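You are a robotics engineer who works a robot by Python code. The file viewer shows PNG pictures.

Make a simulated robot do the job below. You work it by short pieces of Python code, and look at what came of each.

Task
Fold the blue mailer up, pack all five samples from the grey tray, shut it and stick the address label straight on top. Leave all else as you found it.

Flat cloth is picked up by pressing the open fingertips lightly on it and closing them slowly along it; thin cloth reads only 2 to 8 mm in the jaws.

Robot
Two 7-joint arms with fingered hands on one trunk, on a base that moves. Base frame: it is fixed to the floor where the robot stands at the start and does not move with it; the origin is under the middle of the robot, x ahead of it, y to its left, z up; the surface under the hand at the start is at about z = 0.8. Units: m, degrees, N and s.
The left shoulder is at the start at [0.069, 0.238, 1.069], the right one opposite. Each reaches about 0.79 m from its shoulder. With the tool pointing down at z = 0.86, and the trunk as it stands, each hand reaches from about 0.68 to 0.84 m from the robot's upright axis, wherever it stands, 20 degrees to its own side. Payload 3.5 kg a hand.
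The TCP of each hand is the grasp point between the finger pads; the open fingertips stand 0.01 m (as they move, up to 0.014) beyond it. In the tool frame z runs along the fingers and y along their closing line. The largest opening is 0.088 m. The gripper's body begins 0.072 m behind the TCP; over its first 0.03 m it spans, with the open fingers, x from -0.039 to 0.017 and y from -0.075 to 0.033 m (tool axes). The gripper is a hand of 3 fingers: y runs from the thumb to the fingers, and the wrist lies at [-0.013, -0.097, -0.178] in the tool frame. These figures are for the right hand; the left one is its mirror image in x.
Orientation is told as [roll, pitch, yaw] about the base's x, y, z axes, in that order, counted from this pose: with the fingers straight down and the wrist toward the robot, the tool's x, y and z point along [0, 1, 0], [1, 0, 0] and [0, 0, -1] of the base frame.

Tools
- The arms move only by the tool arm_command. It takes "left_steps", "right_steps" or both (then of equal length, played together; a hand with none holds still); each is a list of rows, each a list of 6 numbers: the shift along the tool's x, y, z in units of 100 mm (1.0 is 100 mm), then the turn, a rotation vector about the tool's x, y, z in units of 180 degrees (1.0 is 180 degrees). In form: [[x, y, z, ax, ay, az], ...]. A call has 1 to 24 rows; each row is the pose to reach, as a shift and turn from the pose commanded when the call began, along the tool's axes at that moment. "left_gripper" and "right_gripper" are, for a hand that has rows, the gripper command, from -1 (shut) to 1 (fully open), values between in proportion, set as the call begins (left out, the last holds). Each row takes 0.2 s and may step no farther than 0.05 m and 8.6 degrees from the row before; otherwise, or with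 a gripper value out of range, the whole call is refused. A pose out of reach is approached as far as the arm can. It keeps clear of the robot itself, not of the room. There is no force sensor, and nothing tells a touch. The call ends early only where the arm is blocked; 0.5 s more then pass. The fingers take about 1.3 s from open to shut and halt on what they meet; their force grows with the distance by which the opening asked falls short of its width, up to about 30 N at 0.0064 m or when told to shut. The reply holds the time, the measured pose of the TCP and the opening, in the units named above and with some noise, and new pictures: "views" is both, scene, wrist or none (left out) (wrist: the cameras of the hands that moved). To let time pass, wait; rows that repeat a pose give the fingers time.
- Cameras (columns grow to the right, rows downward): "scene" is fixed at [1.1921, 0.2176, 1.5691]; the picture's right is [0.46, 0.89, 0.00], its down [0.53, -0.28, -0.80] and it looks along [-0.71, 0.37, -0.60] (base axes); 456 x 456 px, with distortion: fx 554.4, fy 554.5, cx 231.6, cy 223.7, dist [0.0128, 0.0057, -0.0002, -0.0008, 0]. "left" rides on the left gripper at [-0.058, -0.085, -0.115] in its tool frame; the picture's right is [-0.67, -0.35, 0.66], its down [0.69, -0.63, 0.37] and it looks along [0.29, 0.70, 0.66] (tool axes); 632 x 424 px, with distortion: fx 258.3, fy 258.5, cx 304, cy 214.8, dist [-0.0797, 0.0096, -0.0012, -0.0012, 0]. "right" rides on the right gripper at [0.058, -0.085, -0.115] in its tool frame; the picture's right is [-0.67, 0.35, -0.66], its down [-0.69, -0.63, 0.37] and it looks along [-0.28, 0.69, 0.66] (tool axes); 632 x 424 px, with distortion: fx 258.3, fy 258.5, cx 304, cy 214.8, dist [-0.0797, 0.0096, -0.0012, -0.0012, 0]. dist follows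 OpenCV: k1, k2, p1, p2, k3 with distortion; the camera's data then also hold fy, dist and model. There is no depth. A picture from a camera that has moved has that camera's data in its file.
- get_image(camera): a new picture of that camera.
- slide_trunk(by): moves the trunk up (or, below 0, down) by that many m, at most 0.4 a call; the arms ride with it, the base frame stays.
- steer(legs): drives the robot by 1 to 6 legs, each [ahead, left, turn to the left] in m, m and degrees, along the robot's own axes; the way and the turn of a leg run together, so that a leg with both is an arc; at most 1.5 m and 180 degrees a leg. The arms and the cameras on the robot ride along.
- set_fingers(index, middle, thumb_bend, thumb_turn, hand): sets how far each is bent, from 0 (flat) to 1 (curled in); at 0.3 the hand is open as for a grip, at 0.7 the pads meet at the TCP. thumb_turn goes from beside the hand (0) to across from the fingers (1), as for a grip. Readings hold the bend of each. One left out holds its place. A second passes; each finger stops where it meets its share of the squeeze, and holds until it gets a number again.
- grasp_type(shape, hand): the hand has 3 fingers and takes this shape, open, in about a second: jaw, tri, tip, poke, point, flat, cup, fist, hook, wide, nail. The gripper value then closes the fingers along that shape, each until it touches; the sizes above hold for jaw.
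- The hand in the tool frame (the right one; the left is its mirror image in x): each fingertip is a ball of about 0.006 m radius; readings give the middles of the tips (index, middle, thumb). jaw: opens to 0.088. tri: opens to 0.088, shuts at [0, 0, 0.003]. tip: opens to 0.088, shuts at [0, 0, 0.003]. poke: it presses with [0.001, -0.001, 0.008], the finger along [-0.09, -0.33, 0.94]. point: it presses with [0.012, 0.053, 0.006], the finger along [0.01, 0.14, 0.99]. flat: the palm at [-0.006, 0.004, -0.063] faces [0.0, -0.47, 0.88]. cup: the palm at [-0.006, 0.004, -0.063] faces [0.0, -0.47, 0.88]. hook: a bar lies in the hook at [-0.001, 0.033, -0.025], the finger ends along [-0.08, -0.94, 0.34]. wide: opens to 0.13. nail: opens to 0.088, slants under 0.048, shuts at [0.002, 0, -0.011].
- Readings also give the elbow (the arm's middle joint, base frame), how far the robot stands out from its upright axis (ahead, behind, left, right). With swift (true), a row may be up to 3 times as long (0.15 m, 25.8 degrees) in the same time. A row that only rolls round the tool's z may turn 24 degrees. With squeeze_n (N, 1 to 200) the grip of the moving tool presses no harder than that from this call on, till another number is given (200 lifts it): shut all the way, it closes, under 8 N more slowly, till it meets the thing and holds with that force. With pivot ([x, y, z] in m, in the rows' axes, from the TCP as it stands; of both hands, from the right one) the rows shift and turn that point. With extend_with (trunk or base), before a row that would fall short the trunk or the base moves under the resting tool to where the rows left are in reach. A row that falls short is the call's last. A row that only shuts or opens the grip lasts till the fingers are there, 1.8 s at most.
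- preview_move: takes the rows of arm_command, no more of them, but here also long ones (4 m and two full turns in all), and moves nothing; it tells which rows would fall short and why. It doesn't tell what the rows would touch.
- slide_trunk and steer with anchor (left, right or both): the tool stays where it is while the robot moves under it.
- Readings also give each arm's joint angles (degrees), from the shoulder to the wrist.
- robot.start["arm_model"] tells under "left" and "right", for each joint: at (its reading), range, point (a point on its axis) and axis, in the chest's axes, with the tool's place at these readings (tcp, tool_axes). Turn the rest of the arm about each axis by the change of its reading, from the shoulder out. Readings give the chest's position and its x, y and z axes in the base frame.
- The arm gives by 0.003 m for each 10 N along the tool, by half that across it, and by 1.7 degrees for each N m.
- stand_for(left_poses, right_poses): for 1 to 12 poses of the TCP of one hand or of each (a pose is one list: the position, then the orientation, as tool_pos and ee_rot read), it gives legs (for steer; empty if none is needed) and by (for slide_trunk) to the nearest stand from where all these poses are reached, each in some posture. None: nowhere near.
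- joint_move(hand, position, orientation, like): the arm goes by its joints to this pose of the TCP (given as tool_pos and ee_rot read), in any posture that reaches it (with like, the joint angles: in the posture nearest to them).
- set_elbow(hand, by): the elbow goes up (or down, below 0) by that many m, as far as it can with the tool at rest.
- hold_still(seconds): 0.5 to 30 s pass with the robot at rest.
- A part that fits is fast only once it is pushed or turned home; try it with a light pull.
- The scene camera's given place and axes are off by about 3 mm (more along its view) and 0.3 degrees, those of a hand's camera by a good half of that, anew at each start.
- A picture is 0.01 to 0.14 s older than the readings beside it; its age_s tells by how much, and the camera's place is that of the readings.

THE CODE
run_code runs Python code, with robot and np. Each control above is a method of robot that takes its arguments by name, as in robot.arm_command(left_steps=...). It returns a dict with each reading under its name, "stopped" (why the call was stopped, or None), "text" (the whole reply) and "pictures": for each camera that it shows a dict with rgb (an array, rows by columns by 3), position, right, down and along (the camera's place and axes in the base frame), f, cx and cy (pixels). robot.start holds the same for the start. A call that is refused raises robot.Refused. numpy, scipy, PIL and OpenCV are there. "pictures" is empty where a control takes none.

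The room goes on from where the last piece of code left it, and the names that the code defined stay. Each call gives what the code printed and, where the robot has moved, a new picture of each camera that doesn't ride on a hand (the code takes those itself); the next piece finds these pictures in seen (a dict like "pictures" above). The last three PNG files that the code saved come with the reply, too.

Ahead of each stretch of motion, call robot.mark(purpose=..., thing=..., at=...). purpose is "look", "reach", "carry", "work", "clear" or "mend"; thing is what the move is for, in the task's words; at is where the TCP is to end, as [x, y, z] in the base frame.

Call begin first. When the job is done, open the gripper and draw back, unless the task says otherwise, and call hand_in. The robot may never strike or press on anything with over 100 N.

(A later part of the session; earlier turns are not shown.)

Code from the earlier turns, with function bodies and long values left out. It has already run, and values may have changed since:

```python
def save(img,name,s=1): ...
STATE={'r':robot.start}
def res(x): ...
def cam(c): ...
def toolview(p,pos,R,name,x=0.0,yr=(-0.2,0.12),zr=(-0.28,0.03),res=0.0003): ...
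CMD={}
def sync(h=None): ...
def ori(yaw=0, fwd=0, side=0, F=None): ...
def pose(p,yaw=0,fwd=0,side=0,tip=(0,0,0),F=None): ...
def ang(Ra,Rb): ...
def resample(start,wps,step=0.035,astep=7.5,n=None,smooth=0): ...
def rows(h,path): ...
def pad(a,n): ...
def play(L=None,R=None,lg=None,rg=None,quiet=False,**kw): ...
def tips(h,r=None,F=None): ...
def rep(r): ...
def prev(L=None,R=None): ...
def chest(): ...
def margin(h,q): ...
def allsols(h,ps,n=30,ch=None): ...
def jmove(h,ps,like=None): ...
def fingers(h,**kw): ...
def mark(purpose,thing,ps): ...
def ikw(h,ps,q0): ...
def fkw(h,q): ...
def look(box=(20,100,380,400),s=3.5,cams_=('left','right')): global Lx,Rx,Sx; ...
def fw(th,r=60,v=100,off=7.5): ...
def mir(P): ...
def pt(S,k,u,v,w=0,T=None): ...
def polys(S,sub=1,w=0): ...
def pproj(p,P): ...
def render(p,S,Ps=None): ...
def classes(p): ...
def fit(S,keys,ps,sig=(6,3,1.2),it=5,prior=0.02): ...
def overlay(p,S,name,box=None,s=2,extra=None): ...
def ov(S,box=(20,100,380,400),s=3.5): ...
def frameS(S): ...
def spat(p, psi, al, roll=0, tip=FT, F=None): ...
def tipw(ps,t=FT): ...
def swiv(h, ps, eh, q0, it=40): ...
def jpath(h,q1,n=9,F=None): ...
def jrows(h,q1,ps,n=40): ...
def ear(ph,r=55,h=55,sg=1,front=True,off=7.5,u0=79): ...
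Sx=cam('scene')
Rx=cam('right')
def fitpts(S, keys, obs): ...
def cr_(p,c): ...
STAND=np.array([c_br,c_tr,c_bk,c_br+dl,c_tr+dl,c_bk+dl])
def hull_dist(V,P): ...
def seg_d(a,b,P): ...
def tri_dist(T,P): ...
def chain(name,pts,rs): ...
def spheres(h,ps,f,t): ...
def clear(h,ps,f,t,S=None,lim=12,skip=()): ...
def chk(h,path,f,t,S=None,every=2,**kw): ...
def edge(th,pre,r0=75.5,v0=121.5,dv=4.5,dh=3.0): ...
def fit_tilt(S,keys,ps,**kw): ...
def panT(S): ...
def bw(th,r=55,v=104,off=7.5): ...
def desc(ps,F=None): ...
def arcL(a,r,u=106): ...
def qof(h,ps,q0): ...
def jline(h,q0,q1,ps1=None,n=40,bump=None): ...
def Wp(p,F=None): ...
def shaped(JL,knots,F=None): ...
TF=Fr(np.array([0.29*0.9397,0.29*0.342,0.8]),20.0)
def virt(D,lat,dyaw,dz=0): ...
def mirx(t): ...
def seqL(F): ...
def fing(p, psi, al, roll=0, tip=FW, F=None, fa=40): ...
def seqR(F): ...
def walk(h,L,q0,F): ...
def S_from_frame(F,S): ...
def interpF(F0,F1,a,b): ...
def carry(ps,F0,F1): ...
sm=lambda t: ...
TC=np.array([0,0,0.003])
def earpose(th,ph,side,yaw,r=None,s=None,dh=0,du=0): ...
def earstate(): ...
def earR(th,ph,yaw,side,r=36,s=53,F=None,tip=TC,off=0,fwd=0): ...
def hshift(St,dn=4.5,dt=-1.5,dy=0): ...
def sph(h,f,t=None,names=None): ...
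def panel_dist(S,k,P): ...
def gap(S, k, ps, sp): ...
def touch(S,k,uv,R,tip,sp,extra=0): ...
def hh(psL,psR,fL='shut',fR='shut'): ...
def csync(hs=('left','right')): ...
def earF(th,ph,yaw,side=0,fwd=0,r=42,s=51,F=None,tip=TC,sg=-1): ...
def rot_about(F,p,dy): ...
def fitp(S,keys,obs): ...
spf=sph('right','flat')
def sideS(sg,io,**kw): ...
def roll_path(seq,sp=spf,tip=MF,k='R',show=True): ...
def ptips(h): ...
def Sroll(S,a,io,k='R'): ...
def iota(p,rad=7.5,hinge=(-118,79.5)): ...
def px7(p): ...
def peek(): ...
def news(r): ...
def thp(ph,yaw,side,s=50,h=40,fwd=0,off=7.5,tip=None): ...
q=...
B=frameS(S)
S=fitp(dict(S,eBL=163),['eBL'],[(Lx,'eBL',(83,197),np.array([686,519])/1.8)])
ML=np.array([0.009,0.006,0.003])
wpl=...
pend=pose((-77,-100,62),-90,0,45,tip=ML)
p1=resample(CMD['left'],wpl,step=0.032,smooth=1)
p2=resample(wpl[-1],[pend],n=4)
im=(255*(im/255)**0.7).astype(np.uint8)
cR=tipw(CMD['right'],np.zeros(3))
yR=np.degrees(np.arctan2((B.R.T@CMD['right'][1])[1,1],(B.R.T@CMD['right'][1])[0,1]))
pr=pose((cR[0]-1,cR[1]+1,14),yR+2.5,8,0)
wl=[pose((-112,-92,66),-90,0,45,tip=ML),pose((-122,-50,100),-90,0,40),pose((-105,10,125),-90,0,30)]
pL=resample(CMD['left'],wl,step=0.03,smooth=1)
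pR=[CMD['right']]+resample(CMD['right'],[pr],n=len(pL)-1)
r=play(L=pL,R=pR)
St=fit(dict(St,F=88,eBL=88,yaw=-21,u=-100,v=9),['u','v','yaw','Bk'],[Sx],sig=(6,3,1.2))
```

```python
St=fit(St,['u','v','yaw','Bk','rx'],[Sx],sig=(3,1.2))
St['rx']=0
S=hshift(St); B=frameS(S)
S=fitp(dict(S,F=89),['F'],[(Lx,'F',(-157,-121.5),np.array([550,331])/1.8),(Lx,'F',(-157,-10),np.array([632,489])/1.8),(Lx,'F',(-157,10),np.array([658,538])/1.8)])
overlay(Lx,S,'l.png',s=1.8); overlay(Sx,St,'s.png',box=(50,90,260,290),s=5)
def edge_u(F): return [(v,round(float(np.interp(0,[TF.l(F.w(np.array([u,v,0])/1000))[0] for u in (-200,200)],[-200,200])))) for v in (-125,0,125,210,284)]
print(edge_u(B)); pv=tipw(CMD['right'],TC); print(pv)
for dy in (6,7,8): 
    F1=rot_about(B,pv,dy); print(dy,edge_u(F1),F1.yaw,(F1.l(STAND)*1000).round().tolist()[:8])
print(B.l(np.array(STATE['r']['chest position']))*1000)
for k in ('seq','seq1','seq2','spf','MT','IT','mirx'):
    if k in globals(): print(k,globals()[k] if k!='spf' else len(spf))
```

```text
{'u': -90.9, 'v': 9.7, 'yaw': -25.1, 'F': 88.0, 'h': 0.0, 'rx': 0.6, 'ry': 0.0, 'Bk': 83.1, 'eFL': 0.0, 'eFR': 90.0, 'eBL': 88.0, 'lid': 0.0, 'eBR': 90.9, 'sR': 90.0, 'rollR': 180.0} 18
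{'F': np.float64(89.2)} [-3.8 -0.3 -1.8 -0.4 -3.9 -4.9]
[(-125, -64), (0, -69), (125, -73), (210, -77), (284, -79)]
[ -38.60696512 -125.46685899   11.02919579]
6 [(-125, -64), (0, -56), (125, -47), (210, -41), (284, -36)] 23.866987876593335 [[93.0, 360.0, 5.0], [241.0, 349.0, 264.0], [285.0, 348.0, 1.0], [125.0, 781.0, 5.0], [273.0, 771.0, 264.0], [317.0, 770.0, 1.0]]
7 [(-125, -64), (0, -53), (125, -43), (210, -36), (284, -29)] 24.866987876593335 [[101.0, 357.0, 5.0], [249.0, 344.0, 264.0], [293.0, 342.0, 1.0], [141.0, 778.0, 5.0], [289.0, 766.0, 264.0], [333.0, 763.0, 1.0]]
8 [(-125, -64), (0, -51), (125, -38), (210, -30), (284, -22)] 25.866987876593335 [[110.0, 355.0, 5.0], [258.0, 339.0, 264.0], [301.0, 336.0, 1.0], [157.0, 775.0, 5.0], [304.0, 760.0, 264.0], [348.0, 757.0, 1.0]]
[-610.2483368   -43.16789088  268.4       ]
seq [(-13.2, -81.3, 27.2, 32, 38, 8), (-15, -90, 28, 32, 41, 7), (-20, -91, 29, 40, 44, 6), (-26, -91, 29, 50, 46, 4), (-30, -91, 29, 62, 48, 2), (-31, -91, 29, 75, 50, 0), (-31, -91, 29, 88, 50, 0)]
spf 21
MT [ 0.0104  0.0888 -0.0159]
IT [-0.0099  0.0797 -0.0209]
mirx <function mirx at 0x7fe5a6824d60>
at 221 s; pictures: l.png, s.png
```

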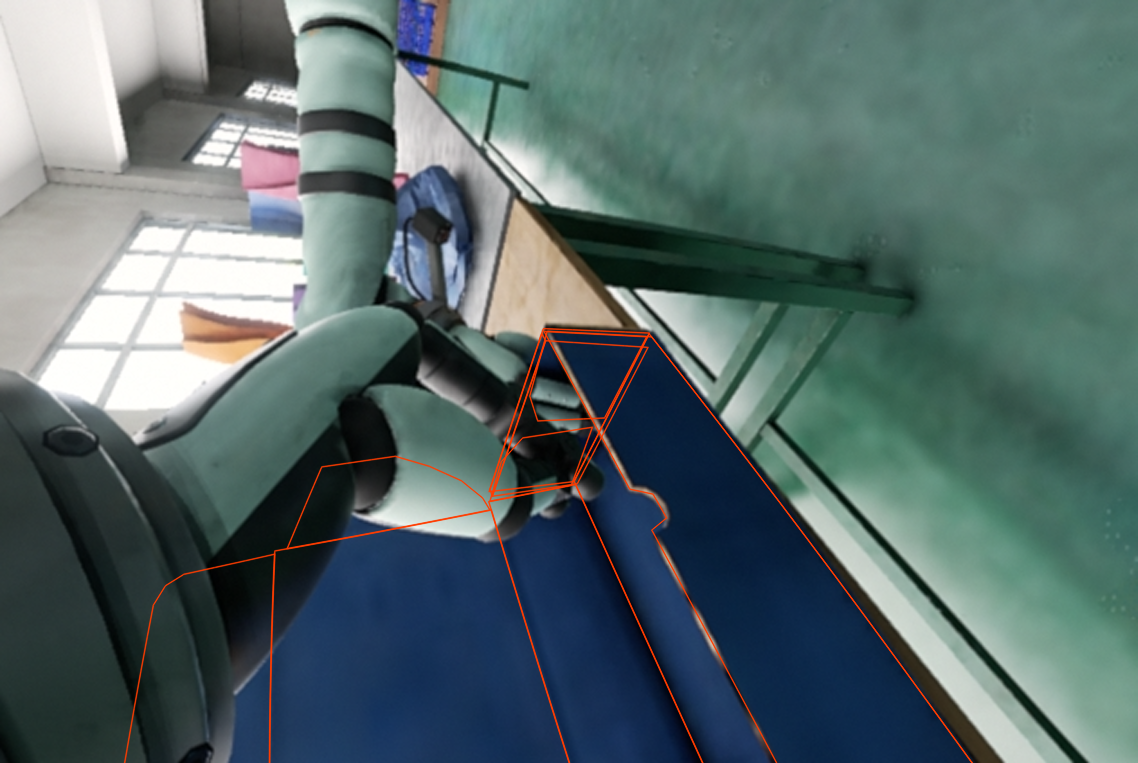

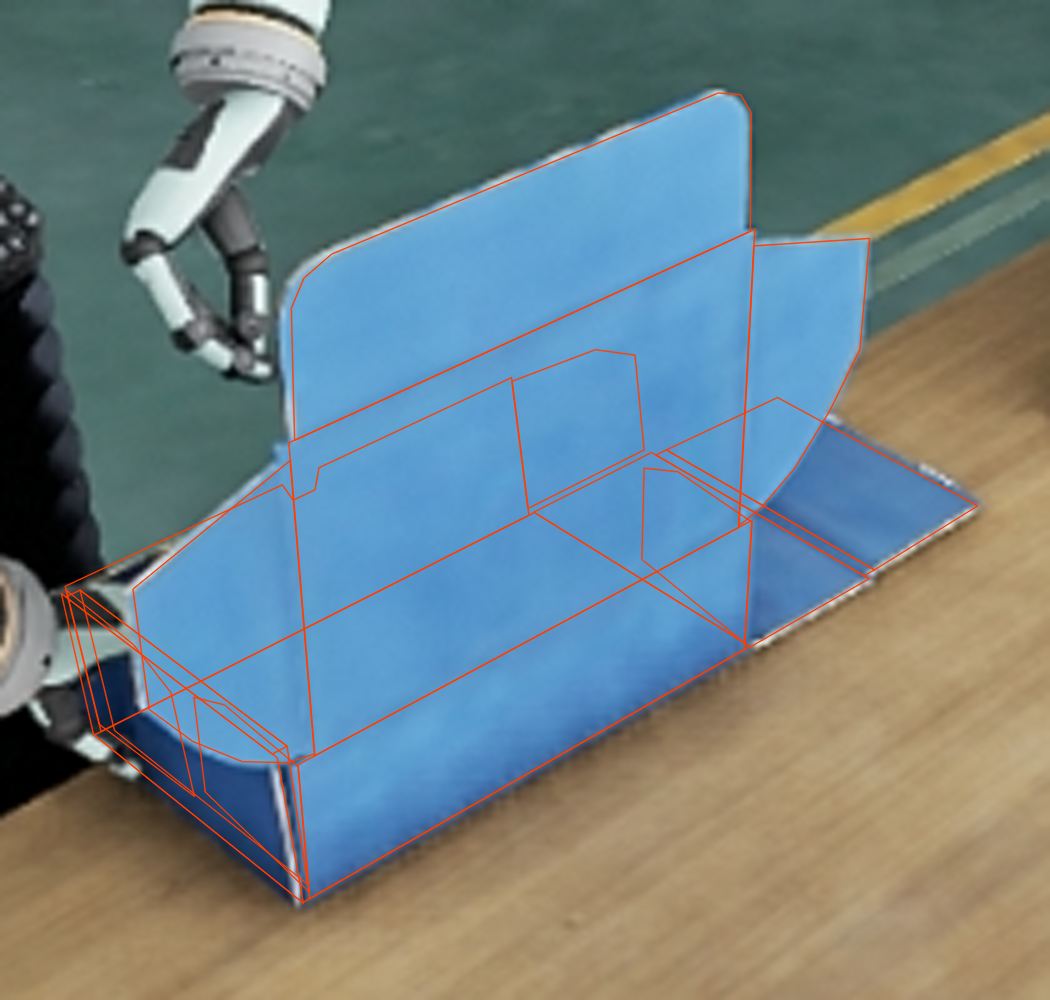

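```python
def eL(ph,yaw,F=None,r=42,s=51,side=0,fwd=0,th=89): return earF(th,ph,yaw,side=side,fwd=fwd,r=r,s=s,F=F or B,sg=1)
F1=rot_about(B,(-38,-120),6.5); S_1=S_from_frame(F1,S)
app=resample(CMD['left'],[pose((-92,110,130),-45,0,12),eL(0,-8,r=105),eL(0,-5,r=70),eL(0,-5)],step=0.035,astep=8.2,smooth=0)
pull=[eL(0,-5-3*i,F=interpF(B,F1,(i+1)/4)) for i in range(4)]
fold=resample(pull[-1],[eL(ph,-min(ph+30,118+ph*0.1),F=F1) for ph in (3,12,25,40,55,70,85,100,115,130)],step=0.014,astep=8)
print(len(app),len(fold))
chk('left',app,'open','open',S,every=3,lim=8)
q=np.array(STATE['r']['left_joint angles'])
for nm,qq,ok,mg,el in walk('left',[(i,p_) for i,p_ in enumerate((app+pull+fold)[::3]+[fold[-1]])],q,B): print(nm,qq,ok,mg,el)
print(clear('left',fold[-1],'shut','shut',dict(S_1,eFL=130),lim=12),hh(fold[-1],CMD['right']))
prev(L=app+pull+fold)
```

```text
Traceback (most recent call last):
  File "code173", line 4, in <module>
    pull=[eL(0,-5-3*i,F=interpF(B,F1,(i+1)/4)) for i in range(4)]
                        ~~~~~~~^^^^^^^^^^^^^^
TypeError: interpF() missing 1 required positional argument: 'b'
at 221 s; pictures: none, as the robot has not moved
```

```python
pull=[eL(0,-5-3*i,F=rot_about(B,(-38,-120),6.5*(i+1)/4)) for i in range(4)]
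fold=resample(pull[-1],[eL(ph,-min(ph+30,118+ph*0.1),F=F1) for ph in (3,12,25,40,55,70,85,100,115,130)],step=0.014,astep=8)
print(len(app),len(fold))
chk('left',app,'open','open',S,every=3,lim=8)
q=np.array(STATE['r']['left_joint angles'])
for nm,qq,ok,mg,el in walk('left',[(i,p_) for i,p_ in enumerate((app+pull+fold)[::3]+[fold[-1]])],q,B): print(nm,qq,ok,mg,el)
print(clear('left',fold[-1],'shut','shut',dict(S_1,eFL=130),lim=12),hh(fold[-1],CMD['right']))
prev(L=app+pull+fold)
```

```text
13 17
0 [143, 47, -136, 111, 39, -4, 55]  
3 [149, 47, -145, 110, 67, -4, 49]  
6 [147, 53, -145, 108, 91, -14, 45]  
9 [144, 56, -145, 108, 81, -23, 76]  
12 [132, 56, -139, 107, 63, -31, 104]  
0 [143, 47, -136, 111, 39, -4, 55] True 11 [-342, 265, 477]
1 [148, 47, -145, 110, 67, -4, 48] True 2 [-357, 265, 494]
2 [147, 52, -145, 108, 90, -14, 46] True 2 [-362, 293, 486]
3 [144, 56, -145, 108, 81, -22, 76] True 2 [-362, 311, 475]
4 [131, 56, -138, 107, 64, -32, 103] True 9 [-333, 326, 424]
5 [131, 59, -137, 113, 59, -35, 107] True 10 [-342, 338, 426]
6 [133, 61, -141, 112, 55, -19, 88] True 6 [-349, 345, 430]
7 [116, 68, -120, 101, 119, -23, -2] True 27 [-351, 386, 373]
8 [101, 64, -97, 86, 144, -48, -37] True 20 [-335, 386, 318]
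9 [97, 54, -89, 68, 158, -73, -55] True 6 [-304, 348, 289]
10 [94, 41, -76, 48, 161, -103, -62] True 3 [-278, 290, 257]
11 [95, 34, -73, 43, 161, -112, -64] True 3 [-269, 256, 250]
12 [95, 34, -73, 43, 161, -112, -64] True 3 [-269, 256, 250]
F:idx 6 | eFL:mid 4,midtip -1,idx 7,idxtip -1,th 2,thtip -1 (145, 'mid', 'mid')
every row is in reach
left fingertips at the last pose, as now bent (base frame): [[0.114, 0.549, 0.846], [0.128, 0.542, 0.846], [0.119, 0.54, 0.847]]
at 223 s; pictures: scene
```

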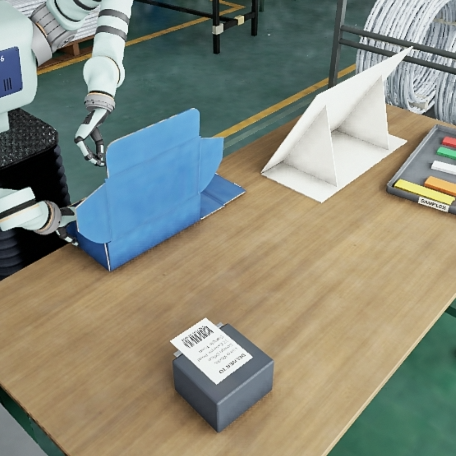

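```python
app=resample(CMD['left'],[pose((-92,110,130),-48,6,18),eL(0,-12,r=105,fwd=8,side=6),eL(0,-8,r=70,fwd=8,side=4),eL(0,-8,fwd=8,side=4)],step=0.035,astep=8.2)
pull=[eL(0,-8-3*i,F=rot_about(B,(-38,-120),6.5*(i+1)/4),fwd=8,side=4) for i in range(4)]
mark('reach','the front-left ear of the blue mailer',app[-1])
r=play(L=app,lg=-0.15,quiet=True); print(r['stopped'],r['left_grip_width'])
r=play(L=[app[-1]],lg=-1.0); 
if not r['stopped']:
    mark('work','turn the blue mailer square to work on its left side',pull[-1])
    r=play(L=pull)
look(box=(30,100,330,380),s=3.5)
St=fit(hshift(S_1,-4.5,1.5),['u','v','yaw','Bk'],[Sx],sig=(3,1.2)); print(hshift(S_1,-4.5,1.5))
```

```text
None 0.0347
t 228.7 stopped None base [-0.407, 0.2395, 20.8] chest [-0.3622, 0.2531, 1.0672]
  left tcp [-80.2 172.8  47.1] err [-0.   0.5  0.6] 0.3 w 0.0002 bend [0.7, 0.71, 0.69, 1.0] q [118, 66, -120, 114, 53, -50, 106] elb [-344.  376.  378.]
      tips [[-78.6, 166.2, 43.8], [-75.7, 181.0, 45.8], [-86.7, 174.6, 42.9]]
  right tcp [ -37.9 -123.    16. ] err [0.6 2.9 2. ] 0.9 w 0.0089 bend [0.69, 0.68, 0.68, 1.0] q [79, 43, -57, 59, 143, -85, -50] elb [-260. -374.  196.]
      tips [[-41.7, -112.3, 16.8], [-29.8, -112.0, 15.1], [-36.5, -128.1, 14.3]]
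t 230.2 stopped None base [-0.407, 0.2395, 20.8] chest [-0.3624, 0.2536, 1.0672]
  left tcp [-112.8  167.7   45.7] err [ 0.3  1.9 -0.8] 0.6 w 0.0002 bend [0.69, 0.72, 0.7, 1.0] q [118, 69, -119, 122, 50, -53, 109] elb [-357.  389.  377.]
      tips [[-108.9, 162.1, 41.0], [-108.6, 178.1, 44.8], [-118.8, 168.2, 43.2]]
  right tcp [ -38.6 -123.4   16.8] err [-0.1  2.5  2.8] 1.1 w 0.0088 bend [0.69, 0.67, 0.69, 1.0] q [79, 43, -57, 59, 143, -85, -50] elb [-260. -374.  196.]
      tips [[-42.4, -112.7, 17.6], [-30.4, -111.0, 16.1], [-36.9, -127.4, 14.4]]
{'u': -103.3, 'v': 20.8, 'yaw': -16.8, 'F': 89.2, 'h': 0.0, 'rx': 0.0, 'ry': 0.0, 'Bk': 83.4, 'eFL': 0.0, 'eFR': 90.0, 'eBL': 88.0, 'lid': 0.0, 'eBR': 90.9, 'sR': 90.0, 'rollR': 180.0} 23
{'u': np.float64(-101.87003352701112), 'v': np.float64(18.74087022284717), 'yaw': np.float64(-18.633012123406665), 'F': np.float64(89.1998946193934), 'h': 0, 'rx': 0, 'ry': 0, 'Bk': np.float64(83.10369921627907), 'eFL': 0, 'eFR': 90, 'eBL': 88, 'lid': 0, 'eBR': np.float64(90.94445686758809), 'sR': 90, 'rollR': 180}
at 230 s; pictures: scene, l.png, r.png, s.png
```

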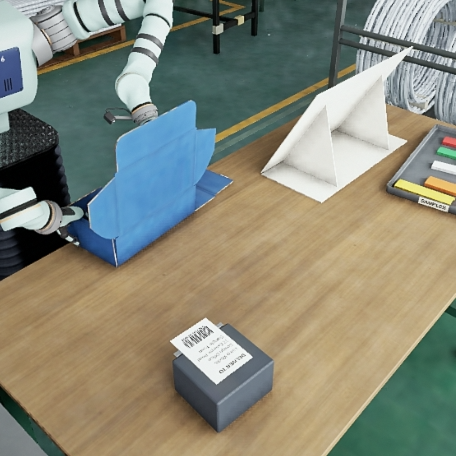

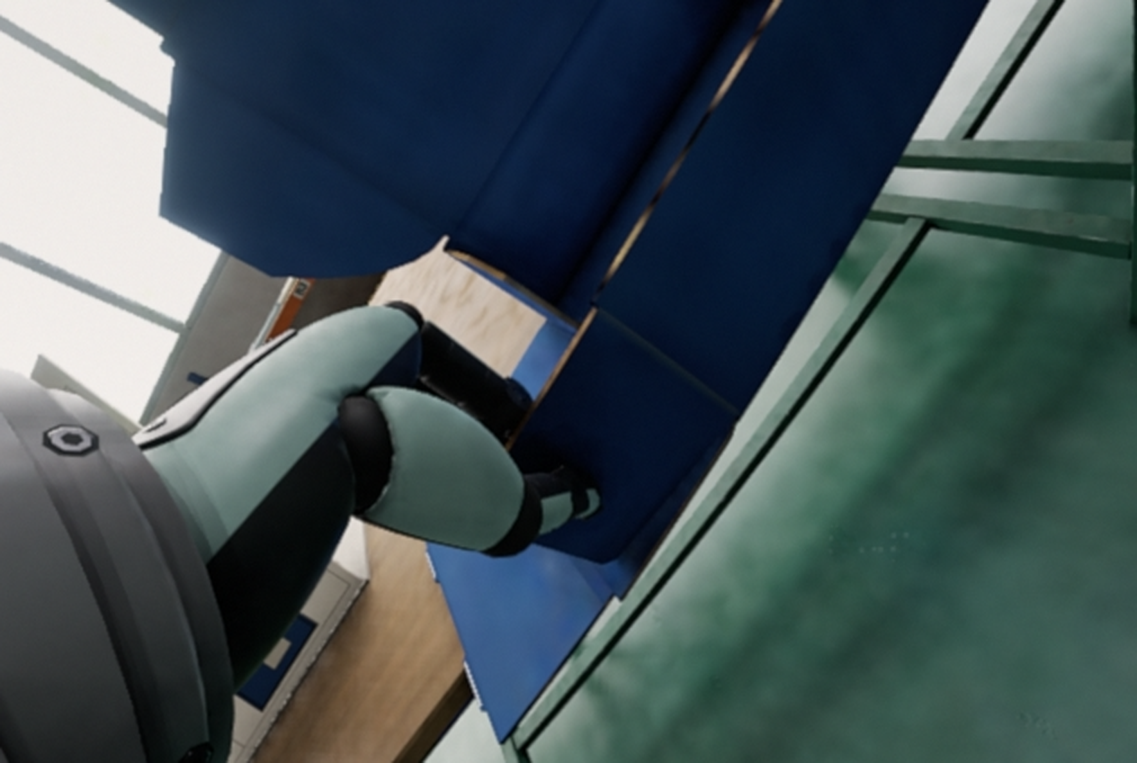

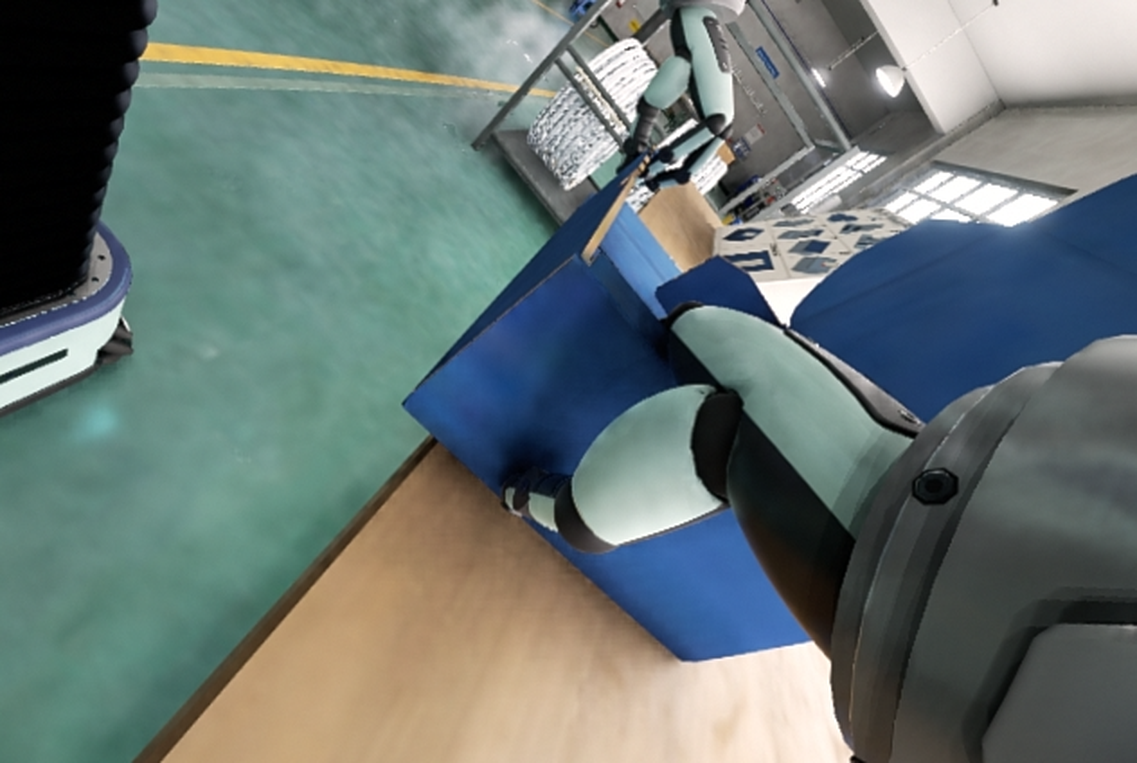

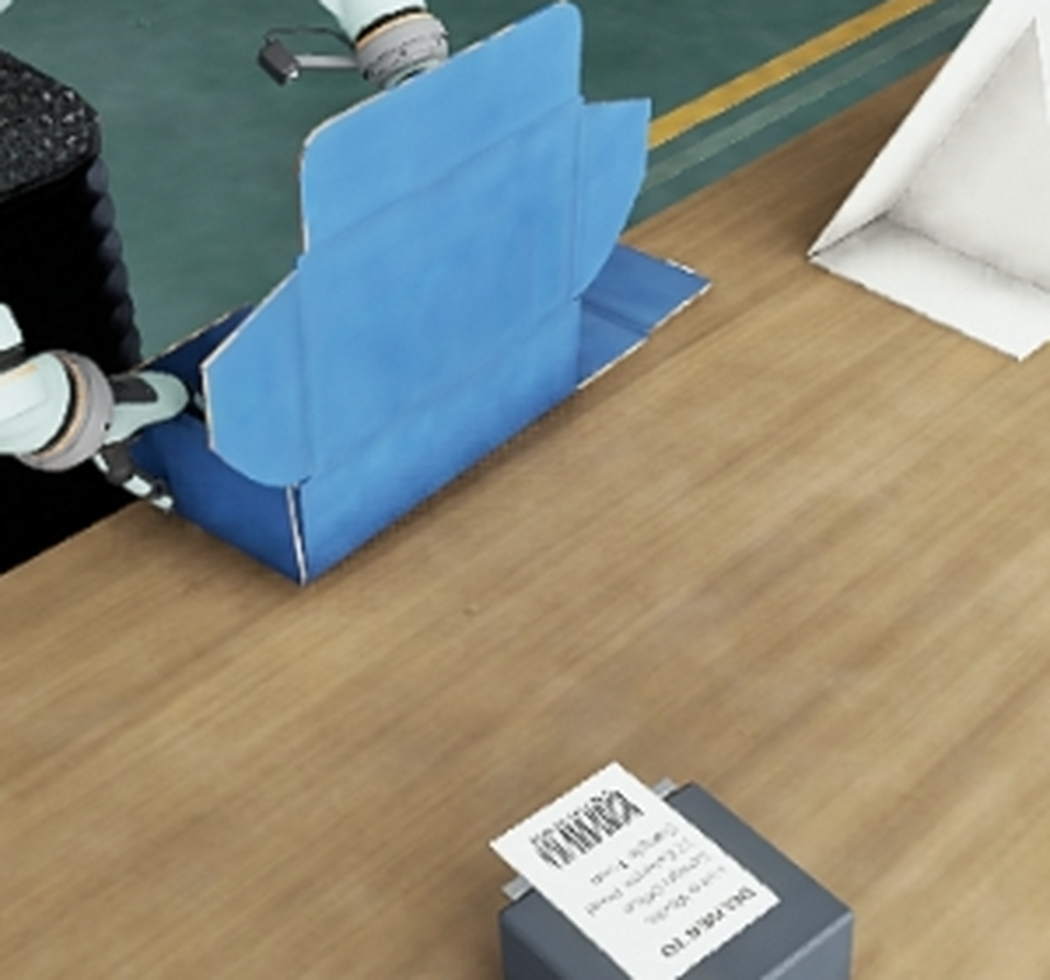

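```python
F1=rot_about(B,(-38,-120),7.2); S_1=S_from_frame(F1,S)
fold=resample(CMD['left'],[eL(ph,yw,F=F1,fwd=fw,side=sd) for ph,yw,fw,sd in [(8,-35,7,5),(20,-50,6,8),(35,-65,4,12),(50,-80,2,14),(65,-93,0,14),(80,-104,0,12),(95,-111,0,10),(108,-114,0,8),(120,-114,0,6)]],step=0.014,astep=8)
def thF(ph,yaw,side,s=50,h=43,off=7.0,F=None):
    p=np.radians(ph)
    return pose((-79+s*np.sin(p)-off*np.cos(p),121.5+s*np.cos(p)+off*np.sin(p),h),yaw,0,side,tip=np.array([0,-0.038,0.003]),F=F or B)
tw=[thF(125,-98,2,F=F1),thF(145,-88,-6,F=F1),thF(162,-85,-11,F=F1),thF(176,-85,-13,F=F1)]
tf=resample(fold[-1],tw,step=0.014,astep=7.5)
for ps,ph in zip(tw,(125,145,162,176)): print(clear('left',ps,'open','open',dict(S_1,eFL=ph),lim=8))
prev(L=fold+tf)
mark('work','fold the front-left ear of the blue mailer in',tf[-1])
r=play(L=fold)
if not r['stopped']:
    r=play(L=[fold[-1]]*2+tf,lg=0.6)
look(box=(30,100,330,380),s=3.5)
St=fit(hshift(S_1,-4.5,1.5),['u','v','yaw','Bk'],[Sx],sig=(3,1.2))
```

```text
eFL:th -5
eFL:th -2
eFL:th 1,thtip 4
F:idxtip 7,th 3,thtip 3 | eFL:th 1,thtip 1
every row is in reach
left fingertips at the last pose, as now bent (base frame): [[0.114, 0.478, 0.844], [0.127, 0.487, 0.842], [0.113, 0.488, 0.845]]
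t 233.6 stopped None base [-0.407, 0.2395, 20.8] chest [-0.3612, 0.2533, 1.0707]
  left tcp [-62.8  94.7  46.9] err [ 0.1  0.  -0.3] 0.3 w 0.0002 bend [0.7, 0.7, 0.71, 1.0] q [118, 41, -130, 65, -18, 67, 51] elb [-286.  271.  362.]
      tips [[-67.9, 94.4, 42.9], [-57.1, 88.6, 45.2], [-57.6, 99.4, 44.8]]
  right tcp [ -36.9 -123.4   16.4] err [1.6 2.4 2.4] 0.9 w 0.0096 bend [0.69, 0.67, 0.69, 1.0] q [79, 43, -57, 59, 143, -84, -51] elb [-266. -374.  200.]
      tips [[-40.9, -114.2, 16.2], [-31.8, -112.6, 16.0], [-36.0, -129.0, 15.0]]
t 237.2 stopped None base [-0.407, 0.2395, 20.8] chest [-0.3608, 0.253, 1.0665]
  left tcp [-83.2  30.   46.2] err [0.5 0.3 0.3] 0.2 w 0.0712 bend [0.38, 0.38, 0.38, 0.99] q [120, 37, -129, 69, -13, 56, 92] elb [-280.  249.  363.]
      tips [[-79.4, -11.5, 43.8], [-66.8, -8.4, 40.7], [-91.3, 71.6, 43.3]]
  right tcp [ -36.9 -123.7   16.5] err [1.6 2.2 2.5] 0.9 w 0.0096 bend [0.69, 0.67, 0.68, 1.0] q [79, 43, -57, 59, 143, -84, -50] elb [-265. -376.  197.]
      tips [[-40.9, -114.4, 16.3], [-31.7, -112.8, 16.1], [-37.0, -129.5, 14.8]]
{'u': -102.9, 'v': 18.4, 'yaw': -18.3, 'F': 89.2, 'h': 0.0, 'rx': 0.0, 'ry': 0.0, 'Bk': 83.5, 'eFL': 0.0, 'eFR': 90.0, 'eBL': 88.0, 'lid': 0.0, 'eBR': 90.9, 'sR': 90.0, 'rollR': 180.0} 14
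at 237 s; pictures: scene, l.png, r.png, s.png
```

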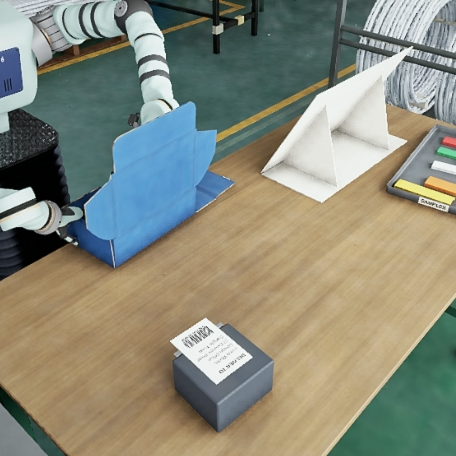

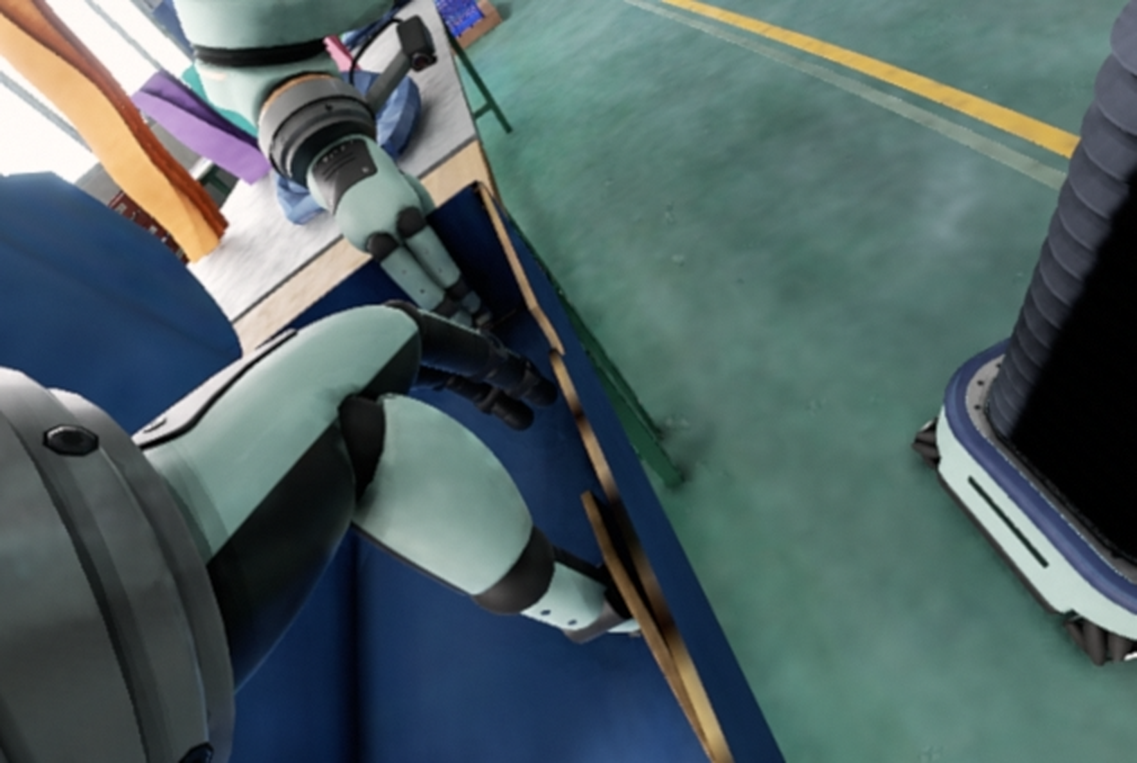

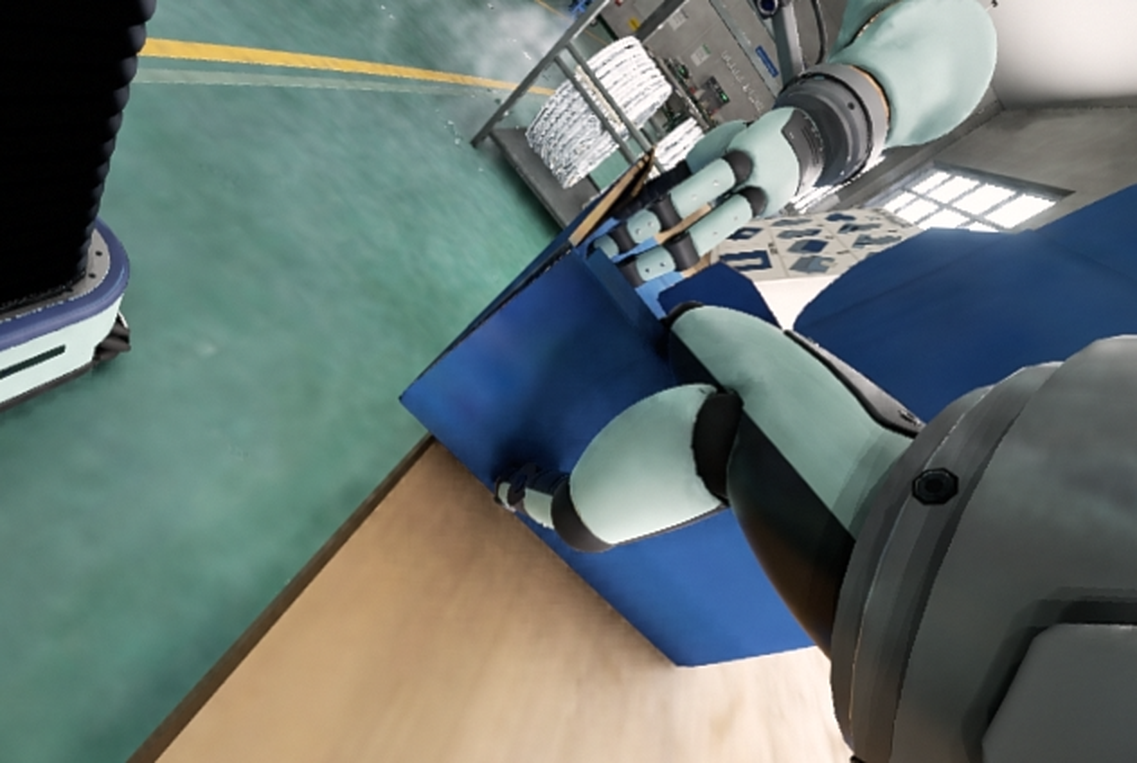

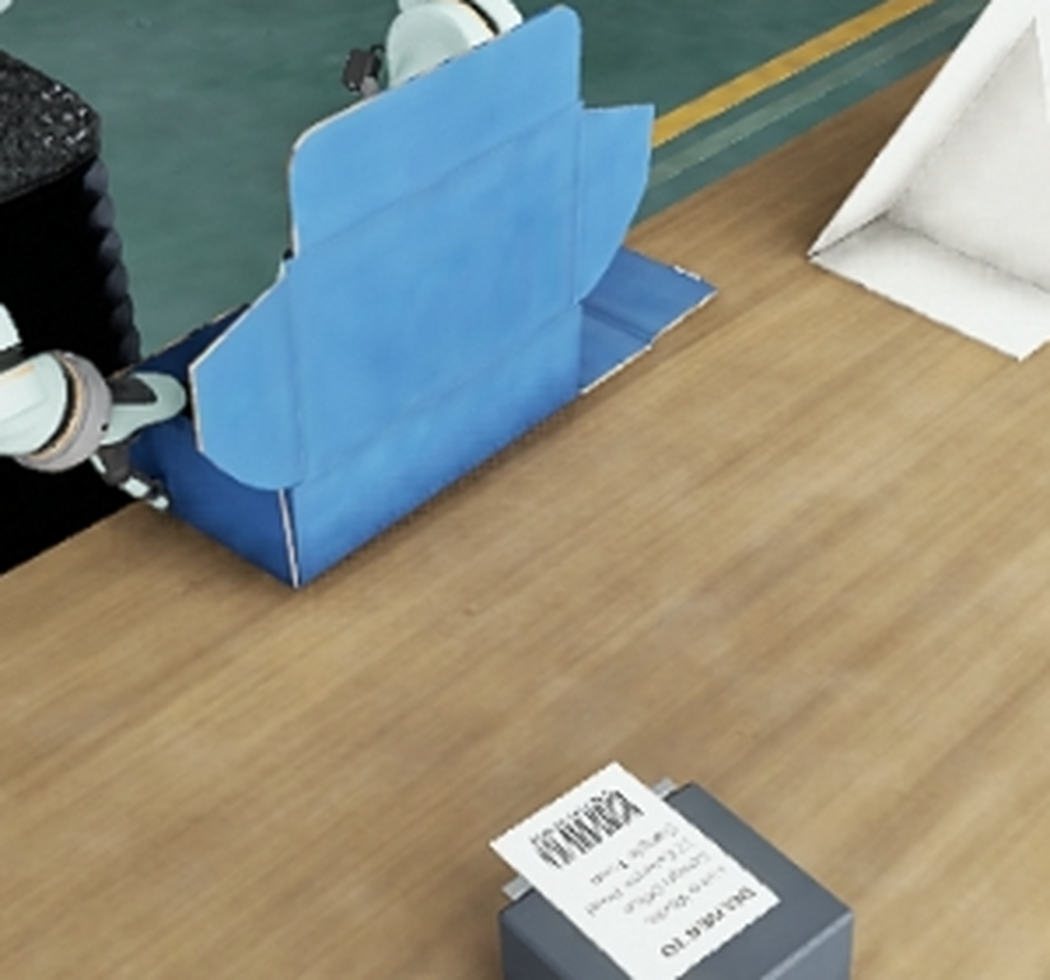

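```python
S=dict(hshift(St),eFL=174,F=87); B=frameS(S)
acc=np.mean([cam('right')['rgb'].astype(float) for _ in range(3)],axis=0)
x0,y0,x1,y1=300,120,380,190
im=(255*np.clip(acc[y0:y1,x0:x1]/200,0,1)**0.7).astype(np.uint8); save(im,'r.png',13)
def pr_(p): return ((pproj(Rx,B.w(np.array(p,float)/1000)[None])[0]-[x0,y0]+.5)*13).round()
print('outer top corner',pr_((-79.5,-126.5,78.5)),'rim start',pr_((-76,-126.5,78.5)))
for a in (55,65,75,90):
    s_,c_=np.sin(np.radians(a)),np.cos(np.radians(a))
    A=pr_((-76,-125-1.5*c_,78.5+1.5*s_)); Bq=pr_((-76,-125+7*s_-1.5*c_,78.5+7*c_+1.5*s_)); C=pr_((-56,-125-1.5*c_,78.5+1.5*s_))
    print(a,A,Bq,Bq-A,'along',C-A)
print(B.l(np.array(Rx['position']))*1000)
```

```text
outer top corner [301. 328.] rim start [370. 412.]
55 [402. 383.] [525. 256.] [ 123. -127.] along [371. 457.]
65 [406. 378.] [507. 265.] [ 101. -113.] along [371. 457.]
75 [410. 374.] [486. 278.] [ 76. -96.] along [370. 456.]
90 [413. 370.] [450. 304.] [ 37. -66.] along [369. 455.]
[ -91.0516501  -230.53174467  117.86230866]
at 237 s; pictures: r.png
```

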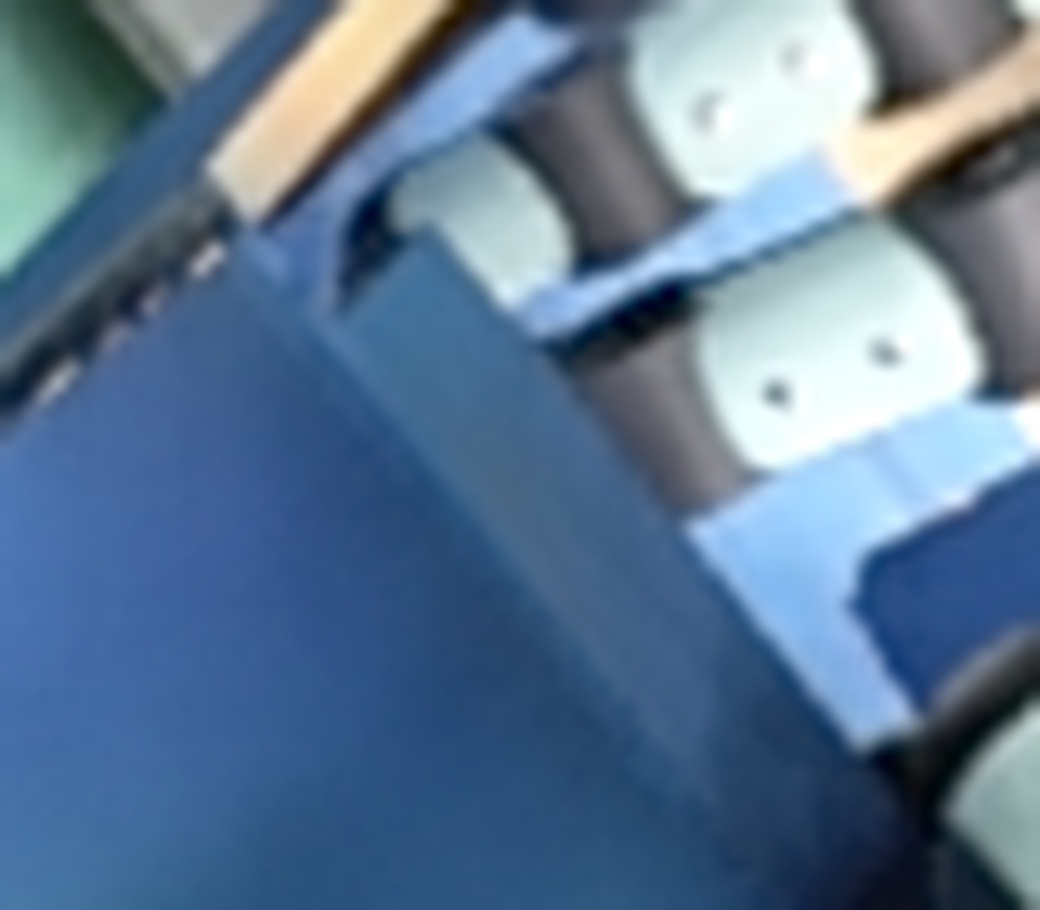

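```python
lv=pose((30,25,60),-100,0,38)
pL=resample(CMD['left'],[pose((-35,25,50),-90,0,5),lv],step=0.025,astep=7.5)
chk('left',pL,'open','open',dict(S,eFL=90,eBL=88),every=2,lim=8); print(hh(lv,CMD['right'],'open','shut'))
mark('clear','let the front-left ear spring back and face the right tabs',lv)
r=play(L=pL,quiet=True)
def tabpic(name):
    acc=np.mean([cam('left')['rgb'].astype(float) for _ in range(3)],axis=0)
    im=(255*np.clip(acc[0:230,200:370]/150,0,1)**0.5).astype(np.uint8); save(im,name,5)
tabpic('l.png')
pd=(CMD['right'][0]+np.array([0,0,-0.013]),CMD['right'][1])
mark('work','press the top of the right inner wall down so the tabs drop',pd)
r=play(R=resample(CMD['right'],[pd],n=4)+[pd]); news(r)
tabpic('s.png'); Sx=cam('scene'); Rx=cam('right')
St=fit(St,['u','v','yaw','Bk'],[Sx],sig=(3,1.2))
im=(255*np.clip(Rx['rgb'][120:190,300:380]/200,0,1)**0.7).astype(np.uint8); save(im,'r.png',13)
```

```text
0 [121, 37, -128, 70, -13, 51, 90]  
2 [122, 38, -127, 74, -14, 39, 87]  
4 [121, 41, -124, 77, -16, 28, 82]  
6 [117, 43, -120, 79, -18, 18, 75]  
7 [114, 44, -116, 79, -20, 14, 71]  
(70, 'idx', 'mid')
t 240.5 stopped None base [-0.407, 0.2395, 20.8] chest [-0.3653, 0.2528, 1.0667]
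  left tcp [28.9 25.4 61.6] err [-1.1  0.4  1.6] 0.4 w 0.0713 bend [0.38, 0.38, 0.39, 0.99] q [114, 44, -116, 79, -20, 14, 72] elb [-233.  313.  347.]
      tips [[20.6, -15.2, 56.2], [31.2, -16.6, 64.3], [37.4, 67.1, 59.5]]
  right tcp [ -38.6 -122.9   15.8] err [ 0.6  2.  14.8] 1.0 w 0.0095 bend [0.69, 0.67, 0.68, 1.0] q [79, 42, -57, 58, 144, -85, -51] elb [-293. -343.  199.]
      tips [[-40.6, -113.2, 15.9], [-29.4, -113.0, 16.7], [-38.9, -127.8, 14.1]]
[]
{'u': -103.3, 'v': 18.2, 'yaw': -18.2, 'F': 89.2, 'h': 0.0, 'rx': 0.0, 'ry': 0.0, 'Bk': 83.8, 'eFL': 0.0, 'eFR': 90.0, 'eBL': 88.0, 'lid': 0.0, 'eBR': 90.9, 'sR': 90.0, 'rollR': 180.0} 16
at 241 s; pictures: scene, l.png, s.png, r.png
```

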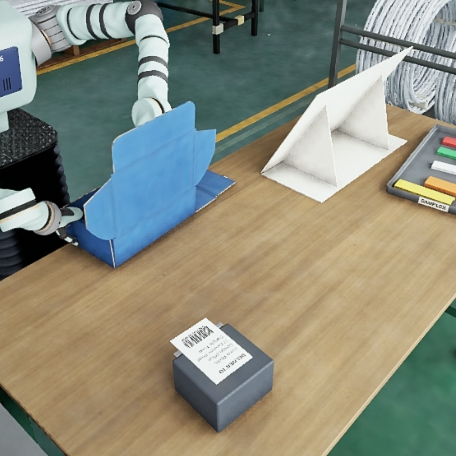

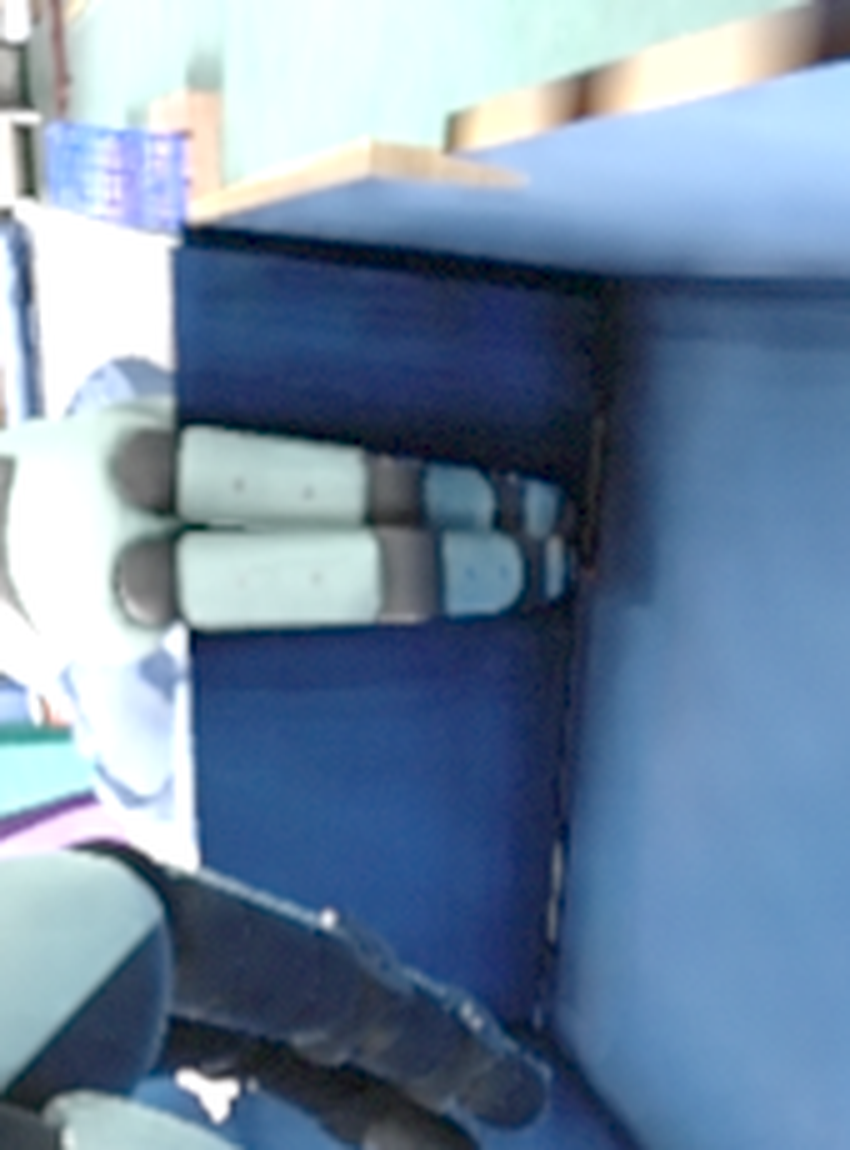

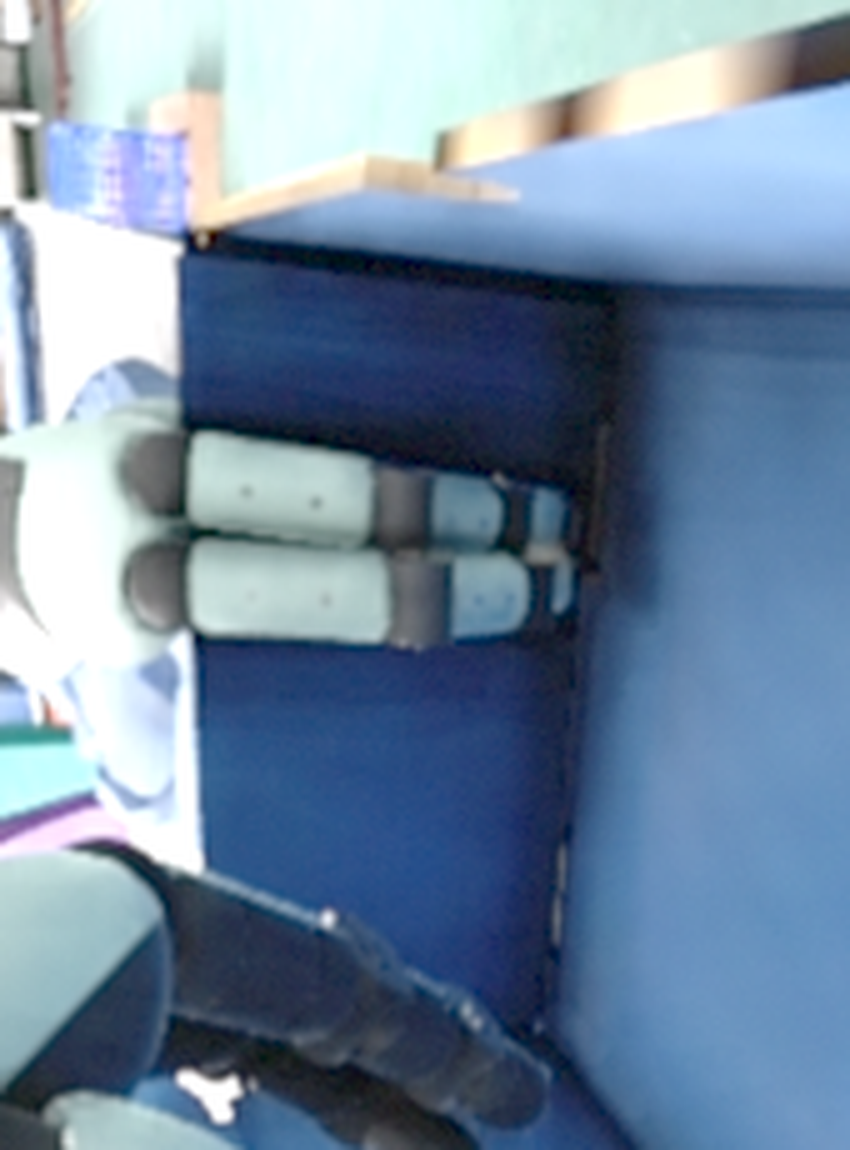

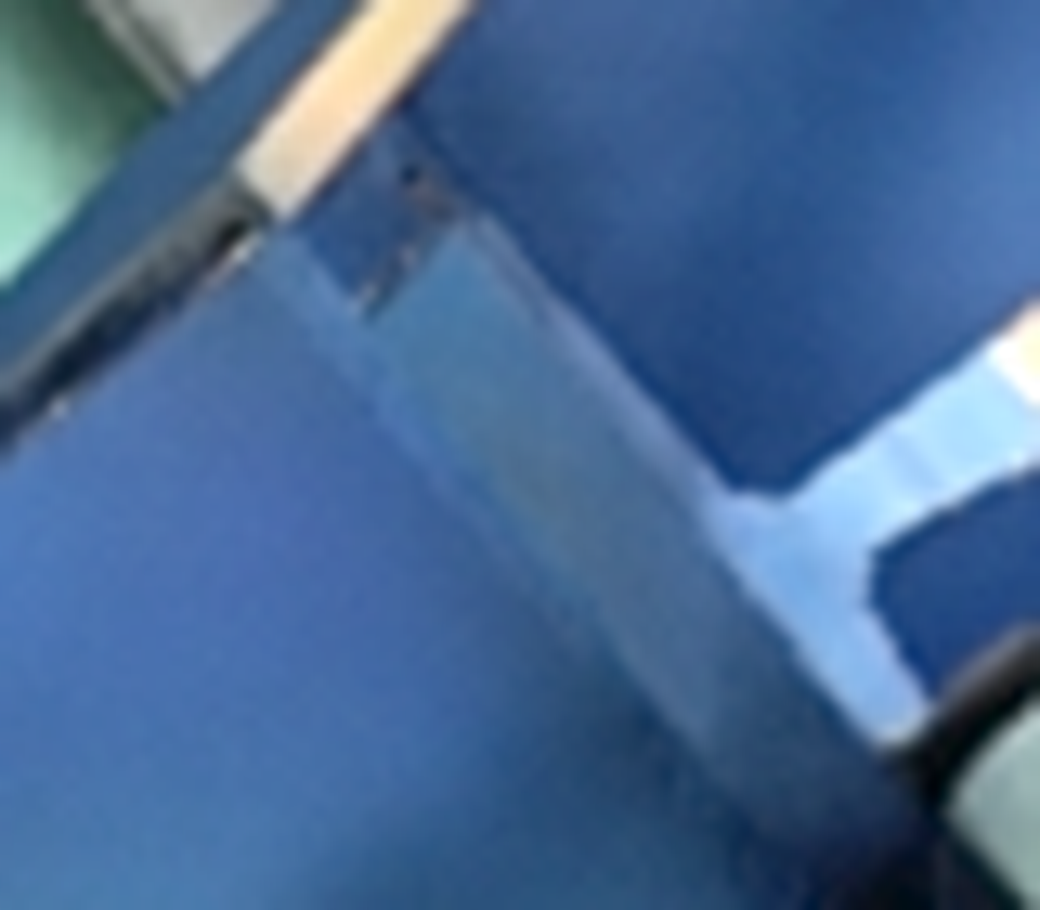

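```python
pu=(CMD['right'][0]+np.array([0,0,0.012]),CMD['right'][1])
r=play(R=resample(CMD['right'],[pu],n=2),quiet=True); news(r)
Lx=cam('left'); S=dict(hshift(St),eFL=90,F=88); B=frameS(S)
save(Lx['rgb'],'l.png',1.8)
```

```text
[]
at 241 s; pictures: scene, l.png
```

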